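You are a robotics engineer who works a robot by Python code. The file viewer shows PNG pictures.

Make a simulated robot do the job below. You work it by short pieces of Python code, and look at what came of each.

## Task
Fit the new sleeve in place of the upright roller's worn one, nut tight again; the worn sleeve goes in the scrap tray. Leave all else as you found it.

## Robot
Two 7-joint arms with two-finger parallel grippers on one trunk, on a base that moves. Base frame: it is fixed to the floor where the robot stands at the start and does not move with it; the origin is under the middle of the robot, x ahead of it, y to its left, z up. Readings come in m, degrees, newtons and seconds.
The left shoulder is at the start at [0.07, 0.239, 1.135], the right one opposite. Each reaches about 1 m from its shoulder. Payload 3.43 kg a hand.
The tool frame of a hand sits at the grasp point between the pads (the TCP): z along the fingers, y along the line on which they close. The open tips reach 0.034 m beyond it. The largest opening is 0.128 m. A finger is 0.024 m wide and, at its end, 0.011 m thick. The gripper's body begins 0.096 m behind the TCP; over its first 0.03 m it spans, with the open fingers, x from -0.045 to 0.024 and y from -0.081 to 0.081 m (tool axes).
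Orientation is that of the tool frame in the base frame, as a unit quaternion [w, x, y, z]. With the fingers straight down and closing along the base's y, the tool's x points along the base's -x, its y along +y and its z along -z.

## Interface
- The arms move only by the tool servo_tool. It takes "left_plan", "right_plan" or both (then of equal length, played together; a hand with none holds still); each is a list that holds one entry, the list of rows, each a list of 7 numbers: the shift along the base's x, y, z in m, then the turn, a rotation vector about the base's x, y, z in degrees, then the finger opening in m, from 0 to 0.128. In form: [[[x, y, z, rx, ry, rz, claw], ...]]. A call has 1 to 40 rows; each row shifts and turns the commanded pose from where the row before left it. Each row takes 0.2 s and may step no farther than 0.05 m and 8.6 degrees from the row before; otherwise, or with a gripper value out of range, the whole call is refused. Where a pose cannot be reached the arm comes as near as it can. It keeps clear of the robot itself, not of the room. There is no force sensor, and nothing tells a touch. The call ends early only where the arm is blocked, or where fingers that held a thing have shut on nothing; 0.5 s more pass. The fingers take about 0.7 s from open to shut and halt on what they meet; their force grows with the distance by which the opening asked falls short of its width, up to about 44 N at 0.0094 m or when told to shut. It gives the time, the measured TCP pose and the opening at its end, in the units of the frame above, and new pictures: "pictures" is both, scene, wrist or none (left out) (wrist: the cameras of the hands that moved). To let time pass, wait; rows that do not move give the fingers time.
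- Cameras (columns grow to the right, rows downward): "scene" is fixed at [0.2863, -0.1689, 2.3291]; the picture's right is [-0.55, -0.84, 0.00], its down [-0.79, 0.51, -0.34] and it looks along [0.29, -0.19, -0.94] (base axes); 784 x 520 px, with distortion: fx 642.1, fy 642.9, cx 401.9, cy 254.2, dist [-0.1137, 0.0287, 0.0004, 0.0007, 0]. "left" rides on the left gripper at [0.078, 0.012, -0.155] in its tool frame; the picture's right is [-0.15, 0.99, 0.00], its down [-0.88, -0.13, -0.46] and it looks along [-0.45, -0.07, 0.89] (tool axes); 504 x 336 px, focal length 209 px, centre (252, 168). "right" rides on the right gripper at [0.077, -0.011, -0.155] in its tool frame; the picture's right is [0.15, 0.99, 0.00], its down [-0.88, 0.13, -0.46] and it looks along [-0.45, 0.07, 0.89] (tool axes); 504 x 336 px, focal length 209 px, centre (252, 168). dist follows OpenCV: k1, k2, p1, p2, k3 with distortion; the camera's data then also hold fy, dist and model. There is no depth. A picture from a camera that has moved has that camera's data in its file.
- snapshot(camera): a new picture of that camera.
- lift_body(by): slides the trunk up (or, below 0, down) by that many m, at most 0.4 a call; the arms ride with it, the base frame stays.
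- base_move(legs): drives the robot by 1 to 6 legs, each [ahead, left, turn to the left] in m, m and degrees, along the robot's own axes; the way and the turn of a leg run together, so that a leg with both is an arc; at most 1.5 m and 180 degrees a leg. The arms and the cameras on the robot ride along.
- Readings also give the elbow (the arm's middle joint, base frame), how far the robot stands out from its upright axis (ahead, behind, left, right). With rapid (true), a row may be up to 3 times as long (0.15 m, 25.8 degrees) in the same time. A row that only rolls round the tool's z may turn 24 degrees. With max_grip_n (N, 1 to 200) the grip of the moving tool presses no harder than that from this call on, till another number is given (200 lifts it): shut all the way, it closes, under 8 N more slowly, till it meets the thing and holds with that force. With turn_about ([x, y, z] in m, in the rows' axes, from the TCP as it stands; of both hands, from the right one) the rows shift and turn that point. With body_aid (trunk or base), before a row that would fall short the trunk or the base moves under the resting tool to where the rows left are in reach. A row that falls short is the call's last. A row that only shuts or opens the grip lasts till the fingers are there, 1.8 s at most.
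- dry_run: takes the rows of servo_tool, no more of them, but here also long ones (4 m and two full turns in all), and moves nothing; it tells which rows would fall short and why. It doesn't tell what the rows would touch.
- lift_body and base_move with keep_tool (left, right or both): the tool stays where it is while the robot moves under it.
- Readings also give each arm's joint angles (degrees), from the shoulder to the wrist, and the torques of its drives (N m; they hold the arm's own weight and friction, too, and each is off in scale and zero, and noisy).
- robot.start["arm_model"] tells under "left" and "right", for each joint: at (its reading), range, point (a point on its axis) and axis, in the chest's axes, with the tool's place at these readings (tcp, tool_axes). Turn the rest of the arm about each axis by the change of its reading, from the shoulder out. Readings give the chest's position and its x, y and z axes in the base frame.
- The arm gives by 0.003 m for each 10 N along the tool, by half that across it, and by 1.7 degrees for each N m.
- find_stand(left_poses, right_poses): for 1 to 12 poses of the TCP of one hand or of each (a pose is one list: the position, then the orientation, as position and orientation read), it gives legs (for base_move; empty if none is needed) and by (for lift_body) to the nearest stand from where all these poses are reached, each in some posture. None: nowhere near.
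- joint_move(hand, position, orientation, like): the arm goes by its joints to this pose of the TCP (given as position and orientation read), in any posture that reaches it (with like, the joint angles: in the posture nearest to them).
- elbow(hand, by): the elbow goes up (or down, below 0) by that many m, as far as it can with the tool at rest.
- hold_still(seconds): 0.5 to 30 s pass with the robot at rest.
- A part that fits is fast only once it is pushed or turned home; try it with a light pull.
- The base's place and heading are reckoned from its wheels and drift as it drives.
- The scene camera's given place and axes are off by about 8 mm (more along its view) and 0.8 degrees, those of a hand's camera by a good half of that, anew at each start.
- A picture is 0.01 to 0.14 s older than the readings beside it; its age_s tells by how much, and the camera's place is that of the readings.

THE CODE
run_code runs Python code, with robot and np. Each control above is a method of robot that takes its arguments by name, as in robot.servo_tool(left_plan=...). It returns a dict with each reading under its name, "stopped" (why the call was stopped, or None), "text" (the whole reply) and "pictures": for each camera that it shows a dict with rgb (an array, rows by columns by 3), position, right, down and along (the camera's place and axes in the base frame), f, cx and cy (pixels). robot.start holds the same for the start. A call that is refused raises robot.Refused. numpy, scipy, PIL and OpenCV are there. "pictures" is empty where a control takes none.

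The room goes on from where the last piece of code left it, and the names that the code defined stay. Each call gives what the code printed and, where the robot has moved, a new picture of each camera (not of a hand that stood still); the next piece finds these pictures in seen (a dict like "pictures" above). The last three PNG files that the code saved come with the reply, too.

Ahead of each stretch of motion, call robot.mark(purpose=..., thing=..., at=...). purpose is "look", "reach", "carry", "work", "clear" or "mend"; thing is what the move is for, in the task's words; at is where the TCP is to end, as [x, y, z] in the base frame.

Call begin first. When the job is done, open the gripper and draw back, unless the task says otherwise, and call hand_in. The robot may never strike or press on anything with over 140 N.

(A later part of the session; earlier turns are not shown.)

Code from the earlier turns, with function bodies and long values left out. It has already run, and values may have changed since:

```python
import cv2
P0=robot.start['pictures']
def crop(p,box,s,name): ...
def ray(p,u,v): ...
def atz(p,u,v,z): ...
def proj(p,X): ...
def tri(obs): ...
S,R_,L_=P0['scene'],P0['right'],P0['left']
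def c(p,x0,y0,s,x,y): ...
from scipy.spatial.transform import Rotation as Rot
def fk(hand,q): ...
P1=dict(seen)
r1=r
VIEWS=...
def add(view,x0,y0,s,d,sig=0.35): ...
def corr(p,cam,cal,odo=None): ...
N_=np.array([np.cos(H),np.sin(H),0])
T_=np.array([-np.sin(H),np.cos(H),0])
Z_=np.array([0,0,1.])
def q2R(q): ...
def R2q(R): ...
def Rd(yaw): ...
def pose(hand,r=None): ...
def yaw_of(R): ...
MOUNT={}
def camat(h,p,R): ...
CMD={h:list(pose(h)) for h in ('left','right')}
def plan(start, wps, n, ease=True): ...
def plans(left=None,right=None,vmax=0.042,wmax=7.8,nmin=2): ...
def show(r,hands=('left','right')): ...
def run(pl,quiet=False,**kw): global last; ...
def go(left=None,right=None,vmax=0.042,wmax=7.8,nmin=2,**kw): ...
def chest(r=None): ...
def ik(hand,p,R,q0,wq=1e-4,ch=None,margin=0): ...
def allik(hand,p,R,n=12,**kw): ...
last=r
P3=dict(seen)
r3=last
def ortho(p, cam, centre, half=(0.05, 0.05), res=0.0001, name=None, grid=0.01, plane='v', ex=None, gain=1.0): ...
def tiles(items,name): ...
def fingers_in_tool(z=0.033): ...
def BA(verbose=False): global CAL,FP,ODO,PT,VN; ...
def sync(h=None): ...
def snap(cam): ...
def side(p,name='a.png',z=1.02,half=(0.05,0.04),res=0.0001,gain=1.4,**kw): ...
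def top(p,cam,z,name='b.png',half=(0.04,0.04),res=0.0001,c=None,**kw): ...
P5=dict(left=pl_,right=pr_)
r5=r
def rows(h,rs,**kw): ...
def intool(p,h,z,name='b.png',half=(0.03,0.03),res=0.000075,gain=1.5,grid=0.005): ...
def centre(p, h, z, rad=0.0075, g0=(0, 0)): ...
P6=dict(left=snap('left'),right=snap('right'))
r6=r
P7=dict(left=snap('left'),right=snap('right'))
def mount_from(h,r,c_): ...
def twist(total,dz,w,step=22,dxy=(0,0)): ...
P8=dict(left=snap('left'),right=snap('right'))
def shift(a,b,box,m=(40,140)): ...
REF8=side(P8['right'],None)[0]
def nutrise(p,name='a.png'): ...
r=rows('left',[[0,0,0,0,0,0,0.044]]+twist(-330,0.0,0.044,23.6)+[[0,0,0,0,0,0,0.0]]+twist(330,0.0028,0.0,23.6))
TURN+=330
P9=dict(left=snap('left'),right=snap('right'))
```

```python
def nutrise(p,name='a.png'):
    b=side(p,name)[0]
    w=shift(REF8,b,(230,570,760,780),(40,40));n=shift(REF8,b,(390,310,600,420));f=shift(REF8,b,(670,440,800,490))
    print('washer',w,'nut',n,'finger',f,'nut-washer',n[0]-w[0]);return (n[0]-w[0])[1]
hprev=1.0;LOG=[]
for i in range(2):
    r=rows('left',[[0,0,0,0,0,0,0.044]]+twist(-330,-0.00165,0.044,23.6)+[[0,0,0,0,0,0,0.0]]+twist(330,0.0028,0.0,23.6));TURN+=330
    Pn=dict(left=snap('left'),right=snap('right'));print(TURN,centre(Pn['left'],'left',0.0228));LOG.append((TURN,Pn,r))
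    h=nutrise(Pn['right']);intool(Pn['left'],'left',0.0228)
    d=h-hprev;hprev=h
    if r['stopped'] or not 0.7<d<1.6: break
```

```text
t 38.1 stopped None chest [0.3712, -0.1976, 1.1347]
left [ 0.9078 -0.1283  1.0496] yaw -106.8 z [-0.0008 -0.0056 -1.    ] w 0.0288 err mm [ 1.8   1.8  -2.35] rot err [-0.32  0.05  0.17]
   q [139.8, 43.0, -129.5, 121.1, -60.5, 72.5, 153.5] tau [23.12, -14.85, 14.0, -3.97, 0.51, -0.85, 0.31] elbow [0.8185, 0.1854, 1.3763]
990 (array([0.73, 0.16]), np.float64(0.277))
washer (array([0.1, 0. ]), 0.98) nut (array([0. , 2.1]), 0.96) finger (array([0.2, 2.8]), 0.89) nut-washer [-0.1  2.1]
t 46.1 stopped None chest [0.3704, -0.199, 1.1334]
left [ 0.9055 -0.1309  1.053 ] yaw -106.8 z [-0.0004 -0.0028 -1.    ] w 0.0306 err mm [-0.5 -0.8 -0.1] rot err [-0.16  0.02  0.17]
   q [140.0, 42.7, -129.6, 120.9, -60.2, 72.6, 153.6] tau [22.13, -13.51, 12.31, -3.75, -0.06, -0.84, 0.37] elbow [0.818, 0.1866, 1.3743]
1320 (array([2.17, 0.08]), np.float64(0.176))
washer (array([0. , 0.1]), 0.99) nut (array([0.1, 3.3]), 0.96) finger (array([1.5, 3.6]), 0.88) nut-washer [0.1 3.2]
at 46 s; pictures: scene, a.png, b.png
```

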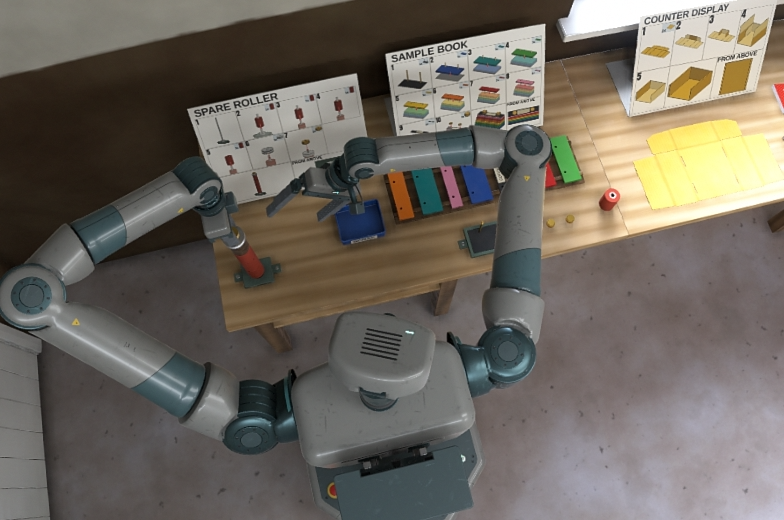

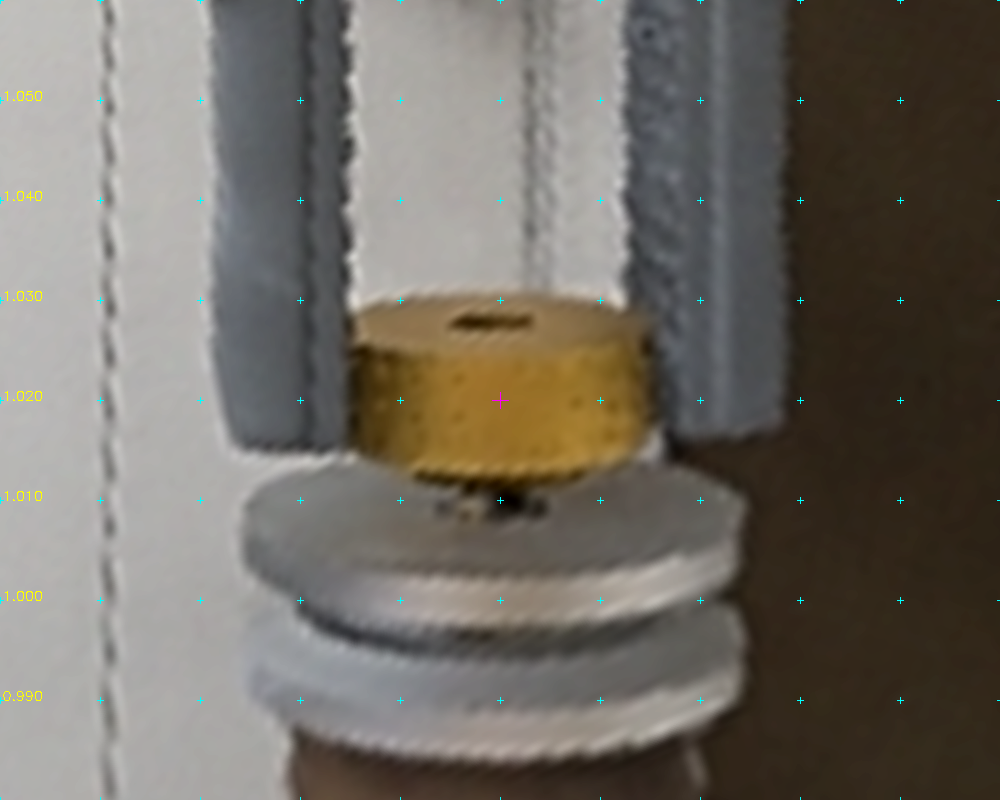

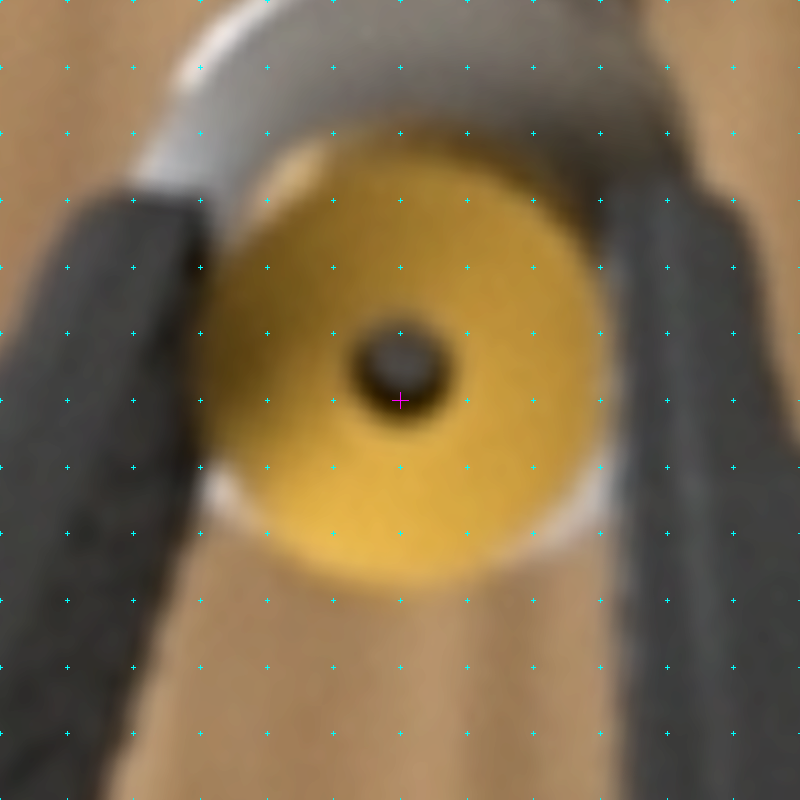

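```python
r=rows('left',[[0,0,0.0015,0,0,4,0.0],[0,0,0.0015,0,0,4,0.0]]);TURN+=8
Pn=dict(left=snap('left'),right=snap('right'));print(TURN,centre(Pn['left'],'left',0.0228));LOG.append((TURN,Pn,r))
h=nutrise(Pn['right']);intool(Pn['left'],'left',0.0228);
```

```text
t 47.0 stopped None chest [0.3709, -0.199, 1.1333]
left [ 0.9056 -0.131   1.0531] yaw -99.2 z [-0.0015 -0.0013 -1.    ] w 0.0306 err mm [-0.4 -0.9 -3. ] rot err [-0.07  0.09 -0.24]
   q [140.9, 42.2, -130.7, 121.0, -59.7, 71.8, 160.7] tau [26.19, -12.81, 16.51, -5.94, -0.06, -0.69, 0.27] elbow [0.8138, 0.1842, 1.3801]
1328 (array([ 2.4 , -0.03]), np.float64(0.175))
washer (array([0., 0.]), 0.98) nut (array([0.2, 3.3]), 0.96) finger (array([2. , 4.4]), 0.88) nut-washer [0.2 3.3]
at 47 s; pictures: scene, left, a.png, b.png
```

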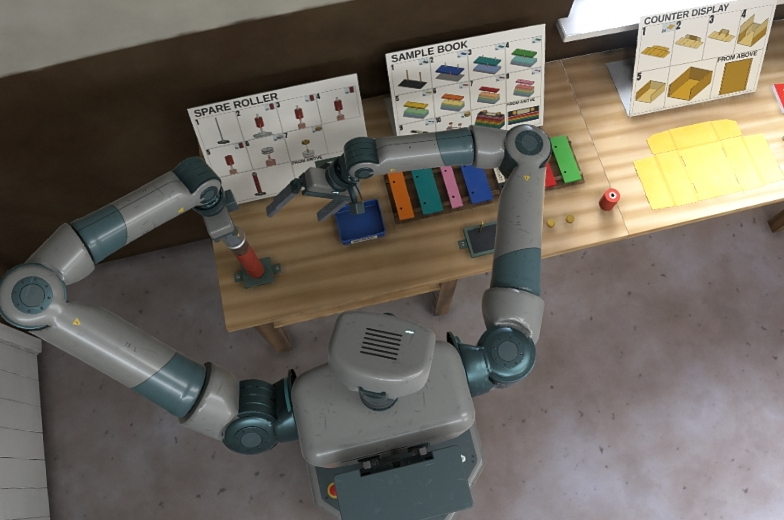

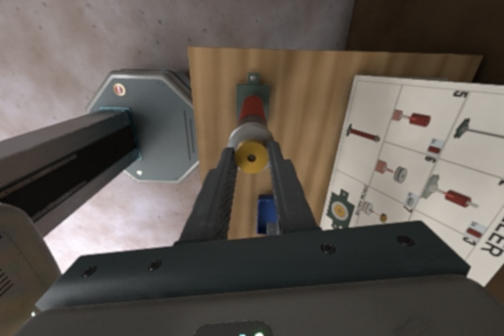

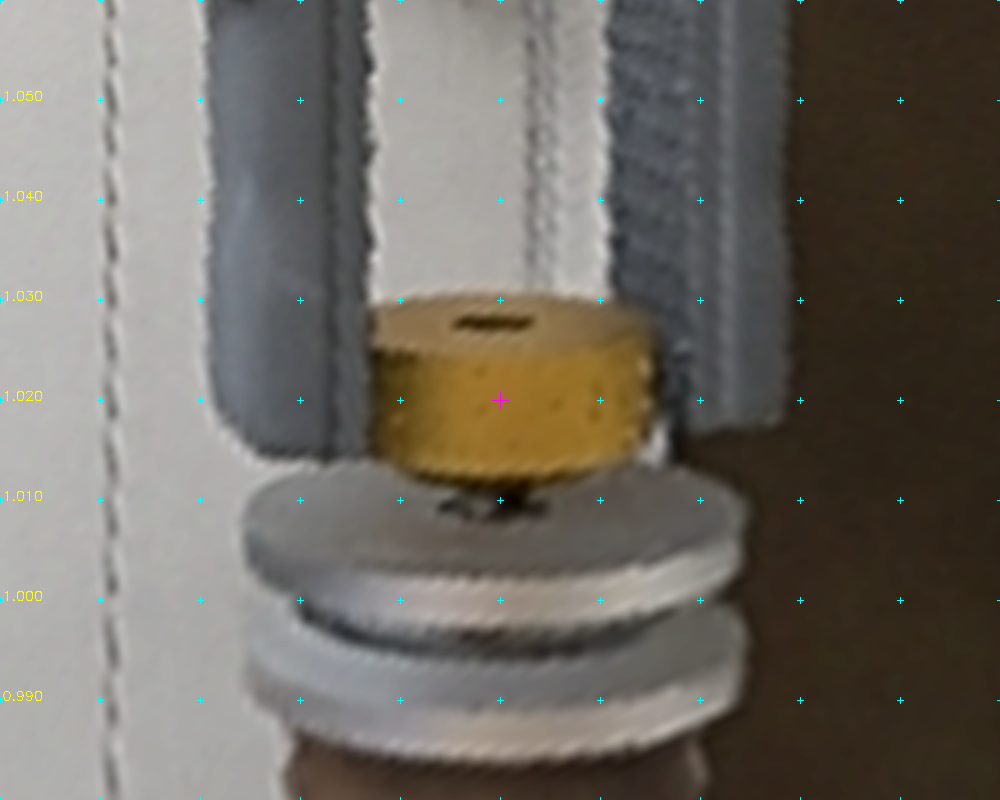

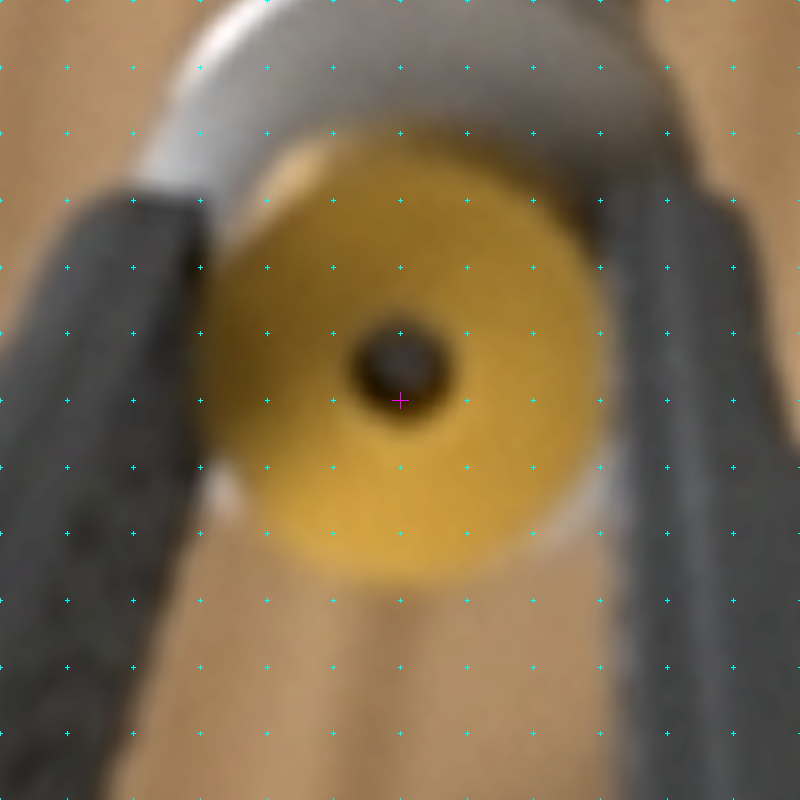

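```python
extra=(8,0.003)
for i in range(3):
    r=rows('left',[[0,0,-extra[1],0,0,0,0.044],[0,0,0,0,0,0,0.044]][:2 if extra[0] else 1]+twist(-330-extra[0],-0.00165,0.044,23.6)+[[0,0,0,0,0,0,0.0]]+twist(330,0.0028,0.0,23.6));TURN+=330
    extra=(0,0)
    Pn=dict(left=snap('left'),right=snap('right'));print(TURN,centre(Pn['left'],'left',0.0228));LOG.append((TURN,Pn,r))
    h=nutrise(Pn['right']);intool(Pn['left'],'left',0.0228)
    d=h-hprev;hprev=h
    if r['stopped'] or not 0.7<d<1.5: break
```

```text
t 54.9 stopped None chest [0.3705, -0.1979, 1.1351]
left [ 0.9065 -0.1322  1.0556] yaw -106.7 z [-0.0016 -0.0012 -1.    ] w 0.0291 err mm [ 0.5  -2.1   1.35] rot err [-0.07  0.09  0.33]
   q [139.7, 43.1, -128.8, 120.9, -60.3, 73.1, 153.8] tau [20.91, -13.0, 12.26, -3.05, 0.12, -0.72, 0.26] elbow [0.8207, 0.1868, 1.3725]
1658 (array([2.16, 0.14]), np.float64(0.123))
washer (array([0. , 0.1]), 0.99) nut (array([0. , 5.2]), 0.96) finger (array([0.1, 6.4]), 0.87) nut-washer [0.  5.1]
at 55 s; pictures: scene, left, a.png, b.png
```

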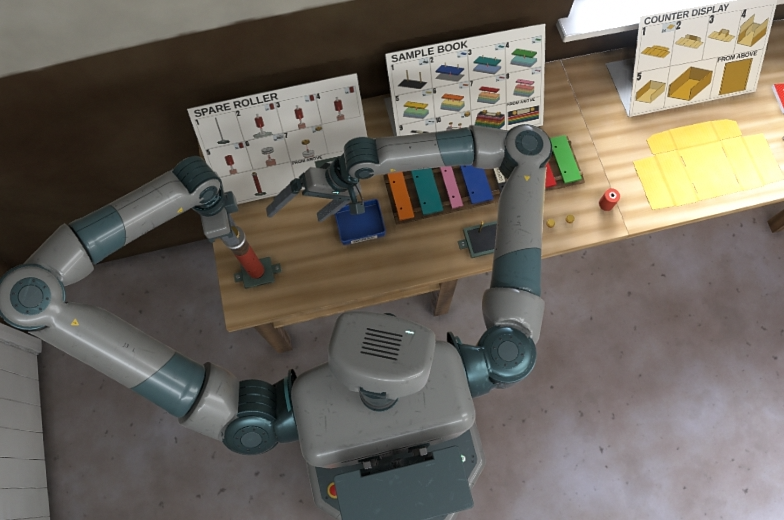

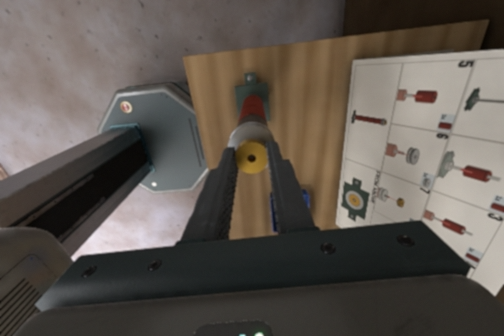

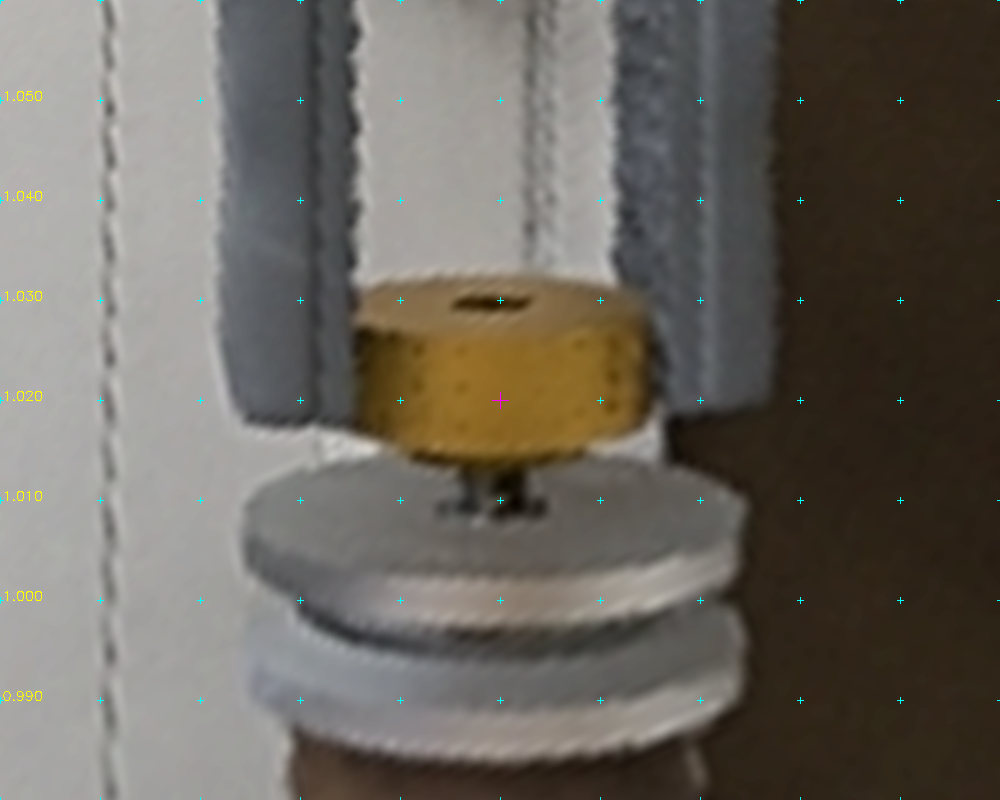

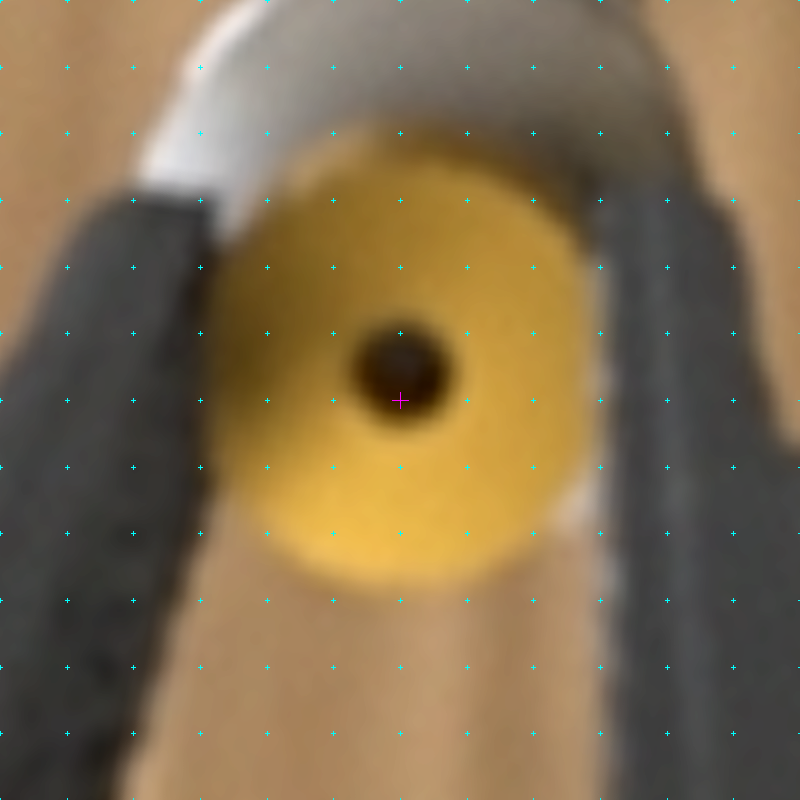

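```python
NUTFREE=[CMD['left'][0].copy(),CMD['left'][1]];rfree=r;Pfree=Pn;print(NUTFREE[0])
r=rows('left',[[0,0,0.002,0,0,0,0.0],[0,0,0.002,0,0,0,0.0]])
Pn=dict(left=snap('left'),right=snap('right'));print(centre(Pn['left'],'left',0.0228))
h=nutrise(Pn['right'],'b.png')
if h>7.5:
    robot.mark(purpose="carry",thing="roller's nut",at=[0.906,-0.131,1.075])
    r=rows('left',[[0,0,0.004,0,0,0,0.0],[0,0,0.006,0,0,0,0.0],[0,0,0.004,0,0,0,0.0]])
    Pn=dict(left=snap('left'),right=snap('right'));print(centre(Pn['left'],'left',0.0228));side(Pn['right']);Pabove=Pn;rabove=r
```

```text
[ 0.906  -0.1301  1.0543]
t 55.6 stopped None chest [0.3704, -0.1979, 1.1351]
left [ 0.9059 -0.1315  1.0582] yaw -106.7 z [-0.0016 -0.0012 -1.    ] w 0.0291 err mm [-0.1  -1.4  -0.05] rot err [-0.07  0.09  0.26]
   q [139.9, 43.0, -128.6, 120.7, -60.0, 73.5, 153.5] tau [21.76, -12.16, 13.18, -4.14, 0.05, -0.6, 0.27] elbow [0.816, 0.1856, 1.3739]
(array([1.99, 0.  ]), np.float64(0.153))
washer (array([0. , 0.2]), 0.99) nut (array([0.2, 8.1]), 0.95) finger (array([0. , 9.4]), 0.86) nut-washer [0.2 7.9]
t 56.6 stopped None chest [0.37, -0.1982, 1.1351]
left [ 0.9048 -0.1317  1.0738] yaw -107.0 z [-0.0036 -0.0052 -1.    ] w 0.0291 err mm [-1.2  -1.6   1.55] rot err [-0.3   0.21  0.01]
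   q [140.9, 43.2, -127.7, 119.6, -58.4, 75.2, 152.4] tau [21.82, -12.82, 11.87, -4.94, -0.42, -0.21, 0.04] elbow [0.8138, 0.19, 1.3805]
(array([ 0.67, -0.47]), np.float64(0.362))
at 57 s; pictures: scene, left, b.png, a.png
```

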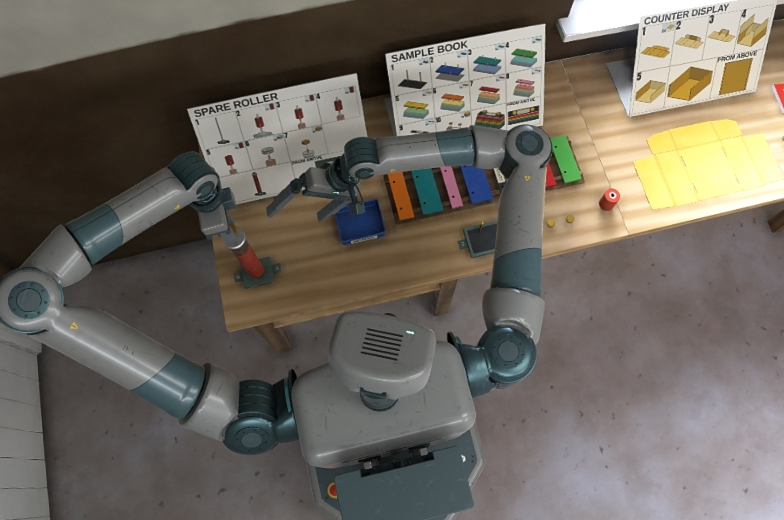

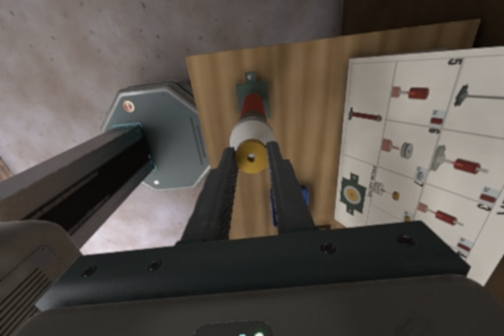

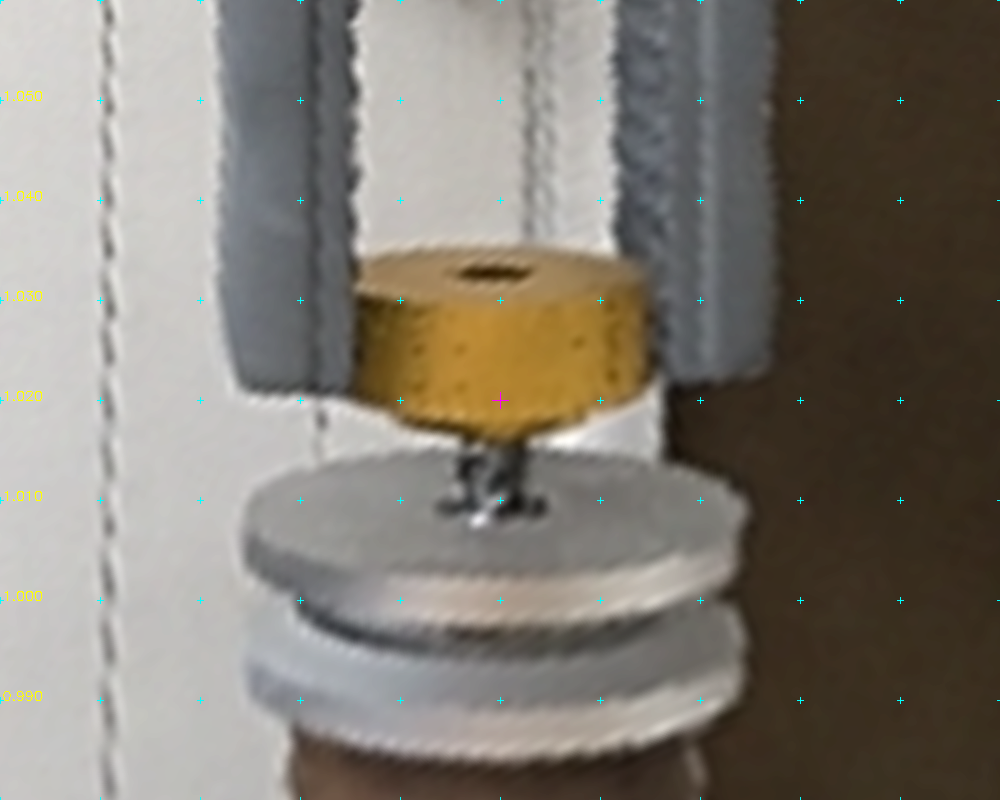

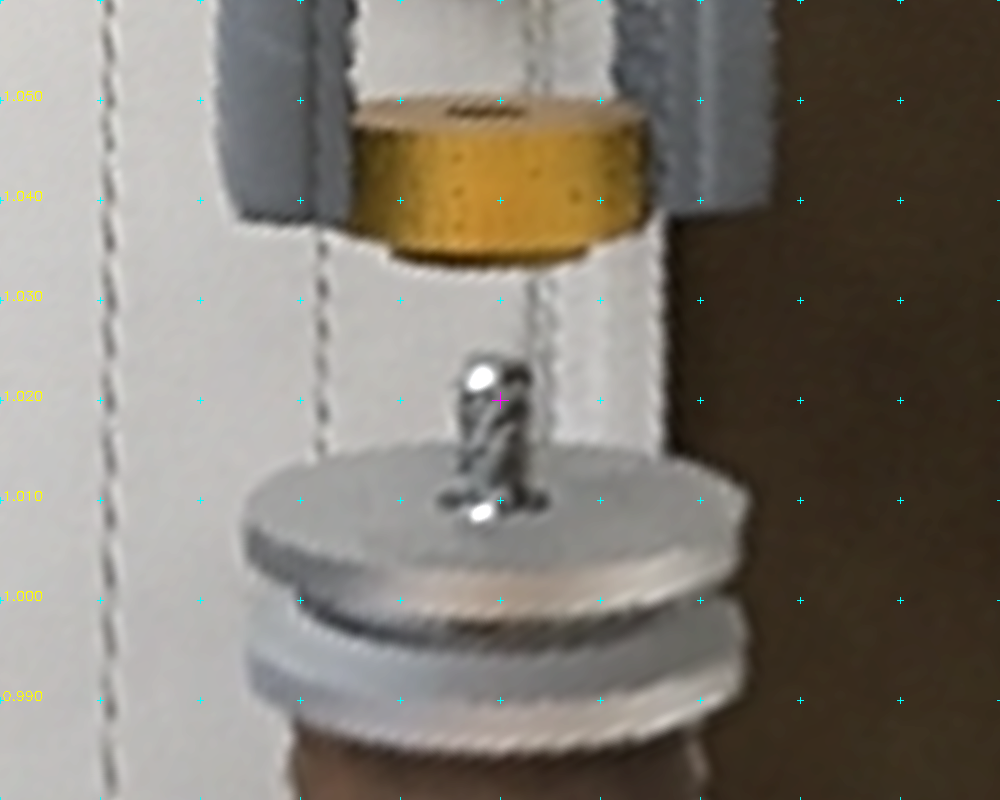

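```python
NUTABOVE=[CMD['left'][0].copy(),CMD['left'][1]]
AX=np.array([0.9059,-0.1305,0])
LP=(AX+0.175*T_-0.035*N_+0.97*Z_,Rot.from_rotvec(-N_*np.radians(28))*Rd(206),0.0)
cm=camat('left',LP[0],LP[1]);print(cm['position']-AX,proj(cm,[AX+z*Z_ for z in (0.9,0.95,1.0,1.025,1.06,1.1)]))
print(ik('left',LP[0],LP[1],np.array(last['left_joint angles'])))
sync('right')
pl=plans(left=[(AX+0.06*T_-0.01*N_+1.075*Z_,Rot.from_rotvec(-N_*np.radians(7))*Rd(241),0.0),LP],
         right=[(AX-0.125*T_+0.025*N_+1.06*Z_,Rot.from_rotvec(N_*np.radians(18))*Rd(-19.3),0.09),(AX-0.03*T_+1.088*Z_,Rot.from_rotvec(N_*np.radians(2))*Rd(-19.3),0.075),(AX+1.066*Z_,Rd(-19.3),0.07)],vmax=0.03)
print(len(pl['left_plan'][0]));print(robot.dry_run(**pl)['text'])
```

```text
[0.1222 0.2647 1.0847] [[328.5912 151.5831]
 [350.8093 173.1675]
 [378.7137 200.2759]
 [395.5269 216.6096]
 [423.3355 243.6251]
 [463.3153 282.4645]]
(array([ 133.3744,   82.4725, -130.6827,  113.638 ,  -59.543 ,   76.9468,   71.6994]), np.float64(1.5129920168166382e-06), array([0.7201, 0.3815, 1.1739]))
14
every row is in reach
at 57 s; pictures: scene
```

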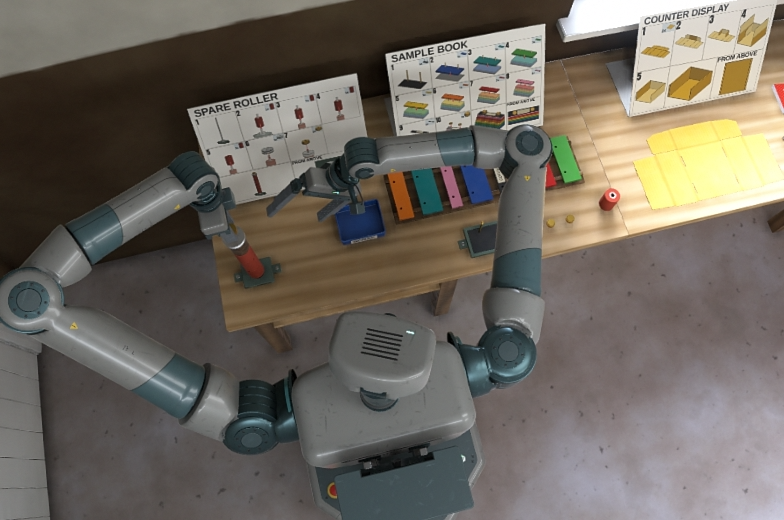

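```python
for yaw,tilt,dn in ((206,40,-0.035),(195,38,-0.04),(190,35,-0.04),(200,42,-0.03)):
    LP=(AX+0.165*T_+dn*N_+0.985*Z_,Rot.from_rotvec(-N_*np.radians(tilt))*Rd(yaw),0.0)
    cm=camat('left',LP[0],LP[1]);print(yaw,tilt,cm['position']-AX,proj(cm,[AX+z*Z_ for z in (0.93,1.025,1.06,1.1)]).round(0).tolist(),ik('left',LP[0],LP[1],np.array(last['left_joint angles'])))
LP=(AX+0.17*T_-0.04*N_+0.985*Z_,Rot.from_rotvec(-N_*np.radians(38))*Rd(193),0.0)
def box(x,y,z,st=0.012):
    g=[np.linspace(a,b,max(2,int((b-a)/st)+1)) for a,b in (x,y,z)];return np.stack(np.meshgrid(*g),-1).reshape(-1,3)
def handpts(w):
    w=max(w,0.03)
    return np.vstack([box((-.012,.012),(w/2,w/2+.02),(-.096,.034)),box((-.012,.012),(-w/2-.02,-w/2),(-.096,.034)),box((-.05,.03),(-.085,.085),(-.16,-.096)),box((0.03,.11),(-.04,.04),(-.2,-.145)),box((-.06,.06),(-.06,.06),(-.30,-.16),0.02)])
from scipy.spatial import cKDTree
def trace(h,pl):
    p,R,w=CMD[h];out=[]
    for row in pl.get(h+'_plan',[[[0]*6+[w]]*len(list(pl.values())[0][0])])[0]:
        p=p+np.array(row[:3]);R=Rot.from_rotvec(np.radians(row[3:6]))*R;out.append((p,R,row[6]))
    return out
def gaps(pl):
    rod=np.array([AX+z*Z_ for z in np.arange(0.74,1.026,0.005)])
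    for a,b in zip(trace('left',pl),trace('right',pl)):
        A=a[0]+a[1].apply(handpts(a[2]));B=b[0]+b[1].apply(handpts(b[2]))
        print('%.3f %.3f %.3f'%(cKDTree(A).query(B)[0].min(),cKDTree(A).query(rod)[0].min(),cKDTree(B).query(rod)[0].min()),a[0],b[0])
pl=plans(left=[(AX+0.075*T_-0.01*N_+1.072*Z_,Rot.from_rotvec(-N_*np.radians(11))*Rd(237),0.0),LP],
         right=[(AX-0.125*T_+0.025*N_+1.06*Z_,Rot.from_rotvec(N_*np.radians(18))*Rd(-19.3),0.09),(AX-0.03*T_+1.088*Z_,Rot.from_rotvec(N_*np.radians(2))*Rd(-19.3),0.075),(AX+1.066*Z_,Rd(-19.3),0.07)],vmax=0.03)
gaps(pl);print(robot.dry_run(**pl)['text'])
```

```text
206 40 [0.1259 0.2754 1.0732] [[314.0, 139.0], [362.0, 185.0], [385.0, 206.0], [415.0, 234.0]] (array([ 131.6841,   84.6573, -129.9102,  110.0772,  -48.8408,   75.0652,   64.4798]), np.float64(1.6312806869813472e-06), array([0.7107, 0.3876, 1.1614]))
195 38 [0.1243 0.2618 1.0858] [[323.0, 127.0], [382.0, 165.0], [411.0, 183.0], [451.0, 209.0]] (array([ 132.4778,   85.0396, -129.6045,  111.5779,  -50.9802,   75.8454,   55.6116]), np.float64(1.750749549146275e-06), array([0.7085, 0.3888, 1.1605]))
190 35 [0.1234 0.2509 1.0958] [[330.0, 123.0], [394.0, 158.0], [427.0, 176.0], [474.0, 201.0]] (array([ 132.7993,   84.3508, -129.0857,  112.6832,  -53.4995,   76.4801,   52.9944]), np.float64(1.7805855743968946e-06), array([0.7116, 0.3869, 1.1646]))
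200 42 [0.1343 0.2702 1.073 ] [[311.0, 133.0], [363.0, 175.0], [388.0, 194.0], [421.0, 219.0]] (array([ 130.0816,   84.2914, -129.3577,  108.5742,  -46.6938,   74.4406,   56.3877]), np.float64(1.8016091317403682e-06), array([0.7132, 0.3863, 1.1617]))
0.078 0.020 0.082 [ 0.9071 -0.1255  1.0722] [ 0.897  -0.2973  0.9734]
0.086 0.020 0.082 [ 0.9104 -0.1117  1.0722] [ 0.8952 -0.2965  0.9845]
0.100 0.031 0.080 [ 0.9157 -0.0896  1.0722] [ 0.8928 -0.293   1.002 ]
0.114 0.048 0.075 [ 0.9202 -0.0663  1.0721] [ 0.8906 -0.2861  1.0211]
0.121 0.060 0.070 [ 0.9216 -0.0481  1.0715] [ 0.8892 -0.2768  1.0377]
0.126 0.070 0.064 [ 0.9223 -0.0312  1.0682] [ 0.8884 -0.2659  1.0514]
0.130 0.079 0.057 [ 0.9229 -0.0151  1.0618] [ 0.8882 -0.254   1.062 ]
0.126 0.089 0.045 [ 0.9234 -0.0002  1.0527] [ 0.889  -0.2348  1.0714]
0.113 0.099 0.033 [0.9238 0.0133 1.0411] [ 0.8907 -0.2091  1.0798]
0.098 0.109 0.032 [0.9241 0.0248 1.0273] [ 0.8931 -0.1819  1.0858]
0.090 0.117 0.032 [0.9242 0.0341 1.0116] [ 0.8961 -0.1583  1.088 ]
0.085 0.122 0.031 [0.9243 0.0399 0.9972] [ 0.9008 -0.1423  1.0792]
0.080 0.124 0.034 [0.9243 0.0425 0.9881] [ 0.9046 -0.1334  1.0694]
0.078 0.125 0.036 [0.9243 0.0432 0.985 ] [ 0.9059 -0.1305  1.066 ]
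every row is in reach
at 57 s; pictures: scene
```

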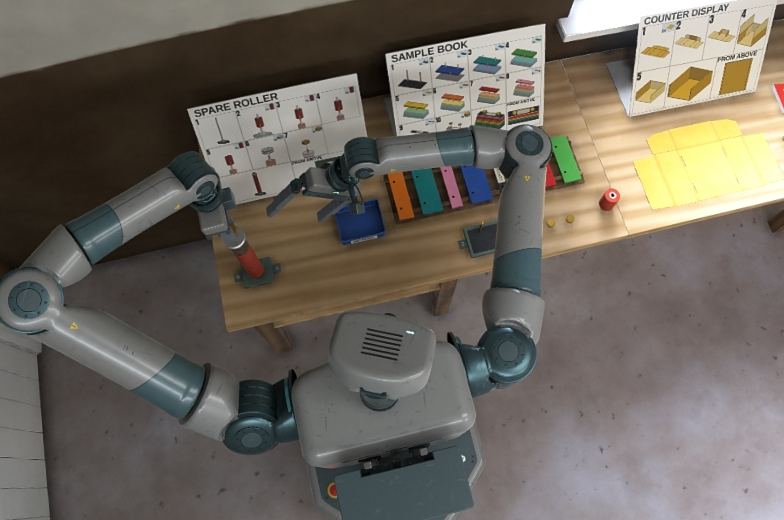

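```python
robot.mark(purpose="reach",thing="roller's washer (nut held aside)",at=[0.906,-0.1305,1.029])
r=run(pl)
Pa=dict(left=snap('left'),right=snap('right'));ra=r
def sideL(p,name='a.png',z=1.02,half=(0.05,0.04),res=0.0001,gain=1.2,**kw): return ortho(p,'left',AX+z*Z_,half,res,name,gain=gain,**kw)
sideL(Pa['left']);intool(Pa['right'],'right',1.066-1.0105,half=(0.045,0.04),res=0.0001,gain=1.2);
```

```text
t 59.7 stopped None chest [0.3708, -0.1953, 1.1354]
left [0.9242 0.041  0.9865] yaw -172.6 z [-0.205  -0.5799 -0.7884] w 0.0291 err mm [-0.1354 -2.1667  1.5   ] rot err [0.12 0.23 0.16]
   q [127.2, 85.9, -122.8, 111.7, -51.6, 77.5, 54.7] tau [15.27, -20.38, 13.78, -0.35, 0.35, -0.46, 0.24] elbow [0.7047, 0.3894, 1.158]
right [ 0.9063 -0.1295  1.066 ] yaw -19.3 z [-0.0007 -0.0039 -1.    ] w 0.0704 err mm [0.4 1.  0. ] rot err [-0.23  0.04 -0.04]
   q [113.4, -15.1, -91.3, 73.3, -66.4, 89.4, -92.0] tau [22.94, 4.77, 8.59, -3.94, 0.0, 0.04, -0.14] elbow [0.7492, -0.4363, 1.2945]
at 60 s; pictures: scene, right, left, a.png, b.png
```

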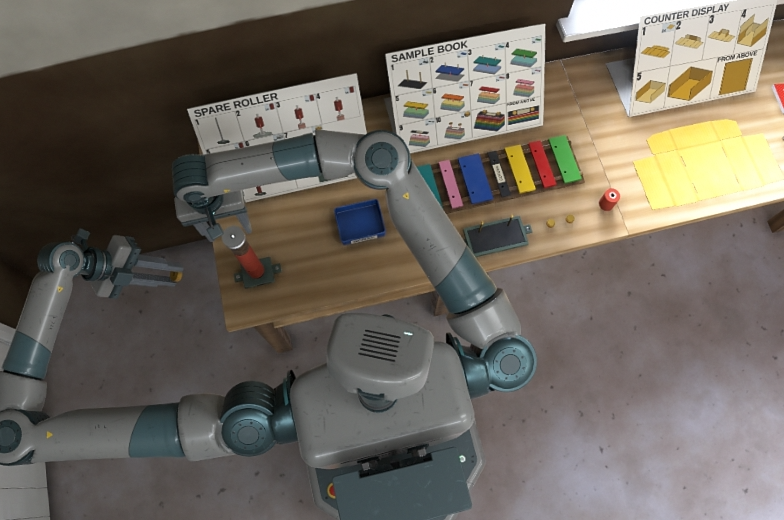

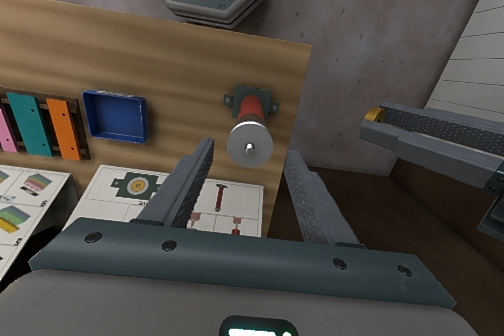

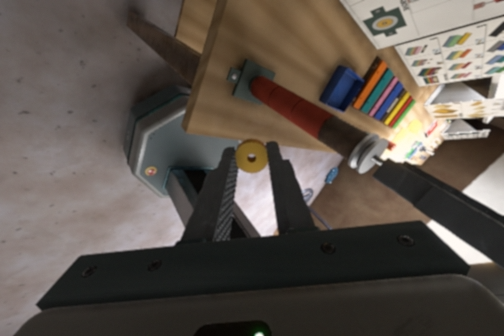

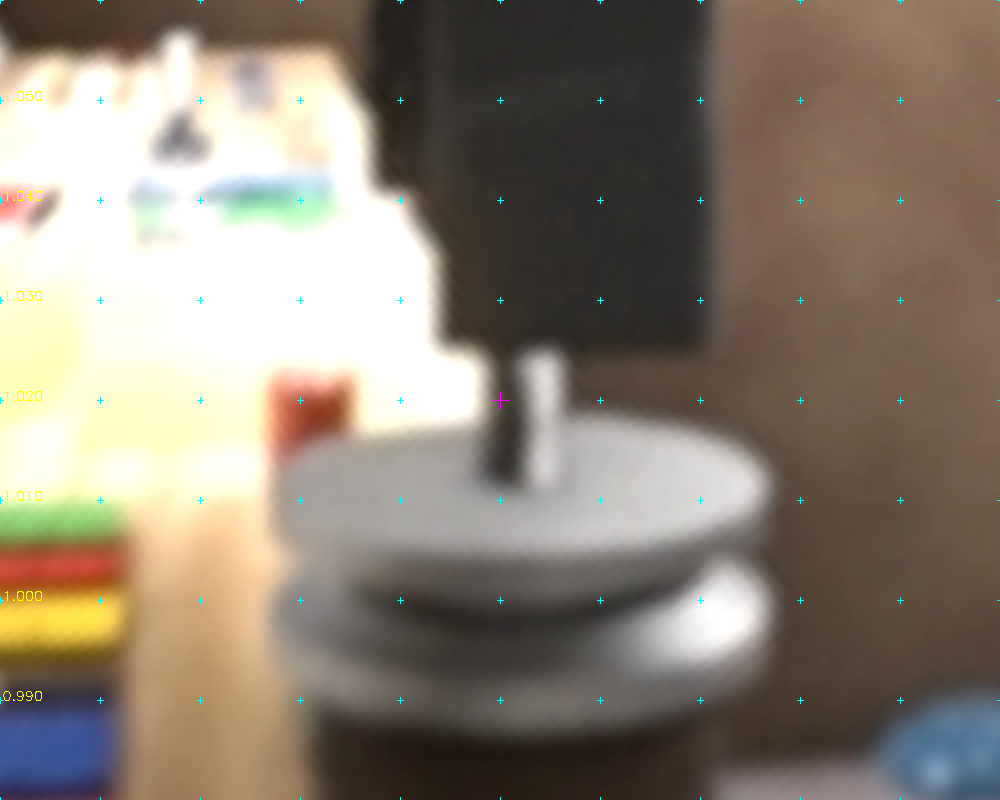

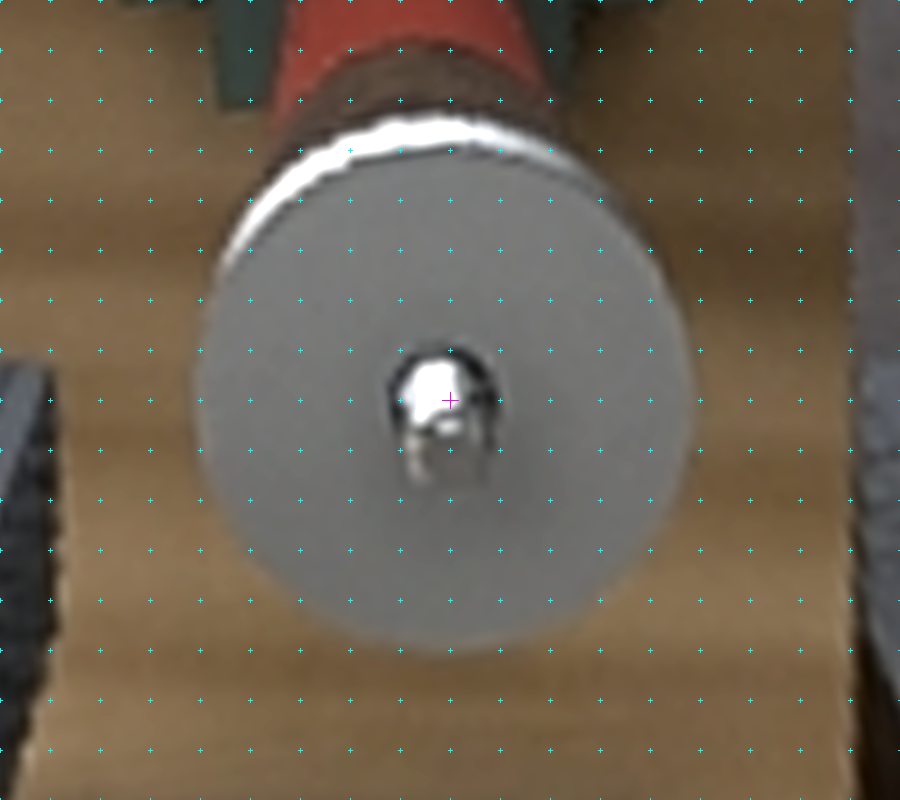

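```python
RAX=CMD['right'][0]*[1,1,0]-0.0005*T_
r=go(right=[(RAX+1.0285*Z_,Rd(-19.3),0.062)],vmax=0.016)
r=rows('right',[[0,0,0,0,0,0,0.0]],max_grip_n=25)
Pw=dict(left=snap('left'),right=snap('right'));rw=r
sideL(Pw['left']);intool(Pw['right'],'right',0.018,half=(0.045,0.04),res=0.0001,gain=1.2);
tiles([(Pa['right'],(295,30,325,60),10),(P3['left'],(243,5,273,35),10),(P8['left'],(168,43,198,73),10),(S,(213,315,243,345),10)],'c.png')
```

```text
t 61.0 stopped None chest [0.3709, -0.1954, 1.1356]
right [ 0.9055 -0.1291  1.0286] yaw -19.3 z [-0.0007 -0.0039 -1.    ] w 0.0628 err mm [-0.2347  1.8719  0.1   ] rot err [-0.23  0.04 -0.04]
   q [111.3, -15.0, -94.4, 76.0, -67.8, 85.7, -90.7] tau [24.06, 4.84, 9.23, -3.43, 0.04, 0.1, -0.1] elbow [0.7561, -0.4372, 1.279]
t 62.3 stopped None chest [0.3708, -0.1954, 1.1356]
right [ 0.9059 -0.129   1.0289] yaw -19.3 z [-0.0046 -0.0033 -1.    ] w 0.0491 err mm [0.1653 1.9719 0.4   ] rot err [-0.19  0.26 -0.04]
   q [111.2, -15.1, -94.3, 75.6, -67.6, 86.0, -91.0] tau [23.32, 4.33, 8.89, -4.03, 0.08, 0.29, -0.2] elbow [0.7578, -0.4357, 1.2796]
at 62 s; pictures: scene, right, a.png, b.png, c.png
```

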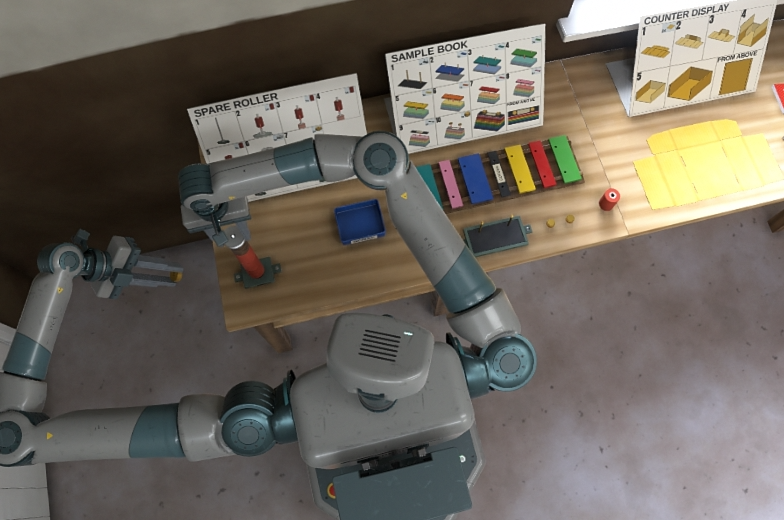

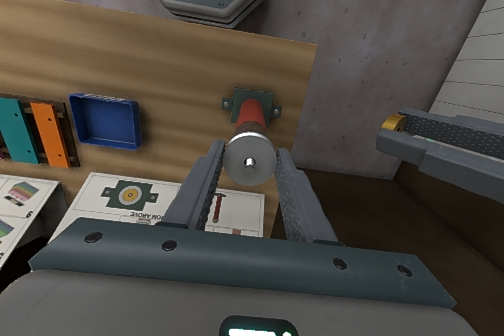

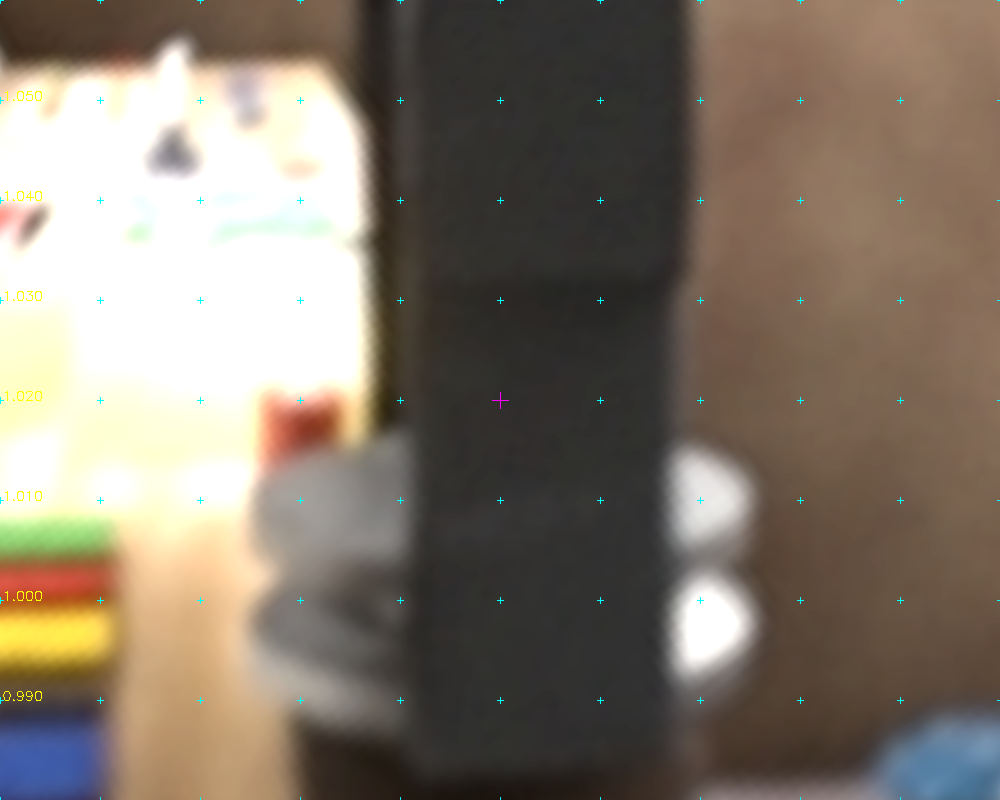

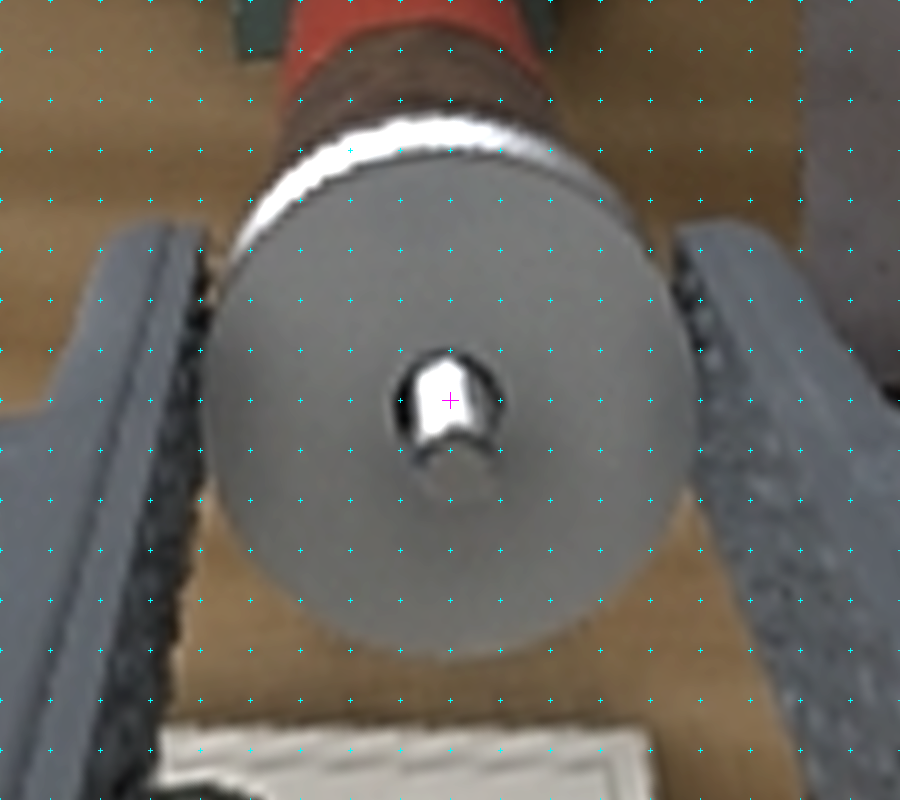

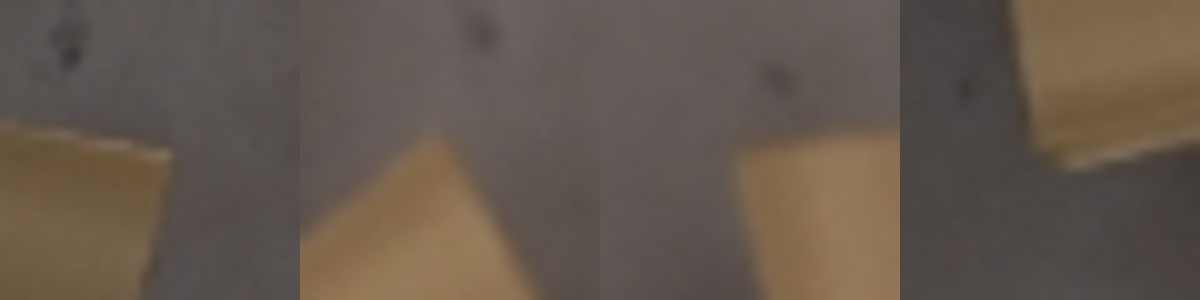

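```python
VIEWS['Ra']=(Pa['right'],'right',1);VIEWS['L8']=(P8['left'],'left',1);VIEWS['La']=(Pa['left'],'left',1)
add('Ra',295,30,10,dict(rodTC=(173,153)));add('L3',243,5,10,dict(rodTC=(143,124)),0.5);add('L8',168,43,10,dict(rodTC=(132,149)),0.5);add('S',213,315,10,dict(rodTC=(133,148)),0.6)
add('L0',60,100,6,dict(rodTC=(1008,126)),0.7)
crop(Pa['right'],(0,75,290,235),4.5,'a.png')
crop(Pa['left'],(170,0,420,150),5,'b.png')
crop(P8['left'],(220,50,420,230),5,'c.png')
```

```text
at 62 s; pictures: a.png, b.png, c.png
```

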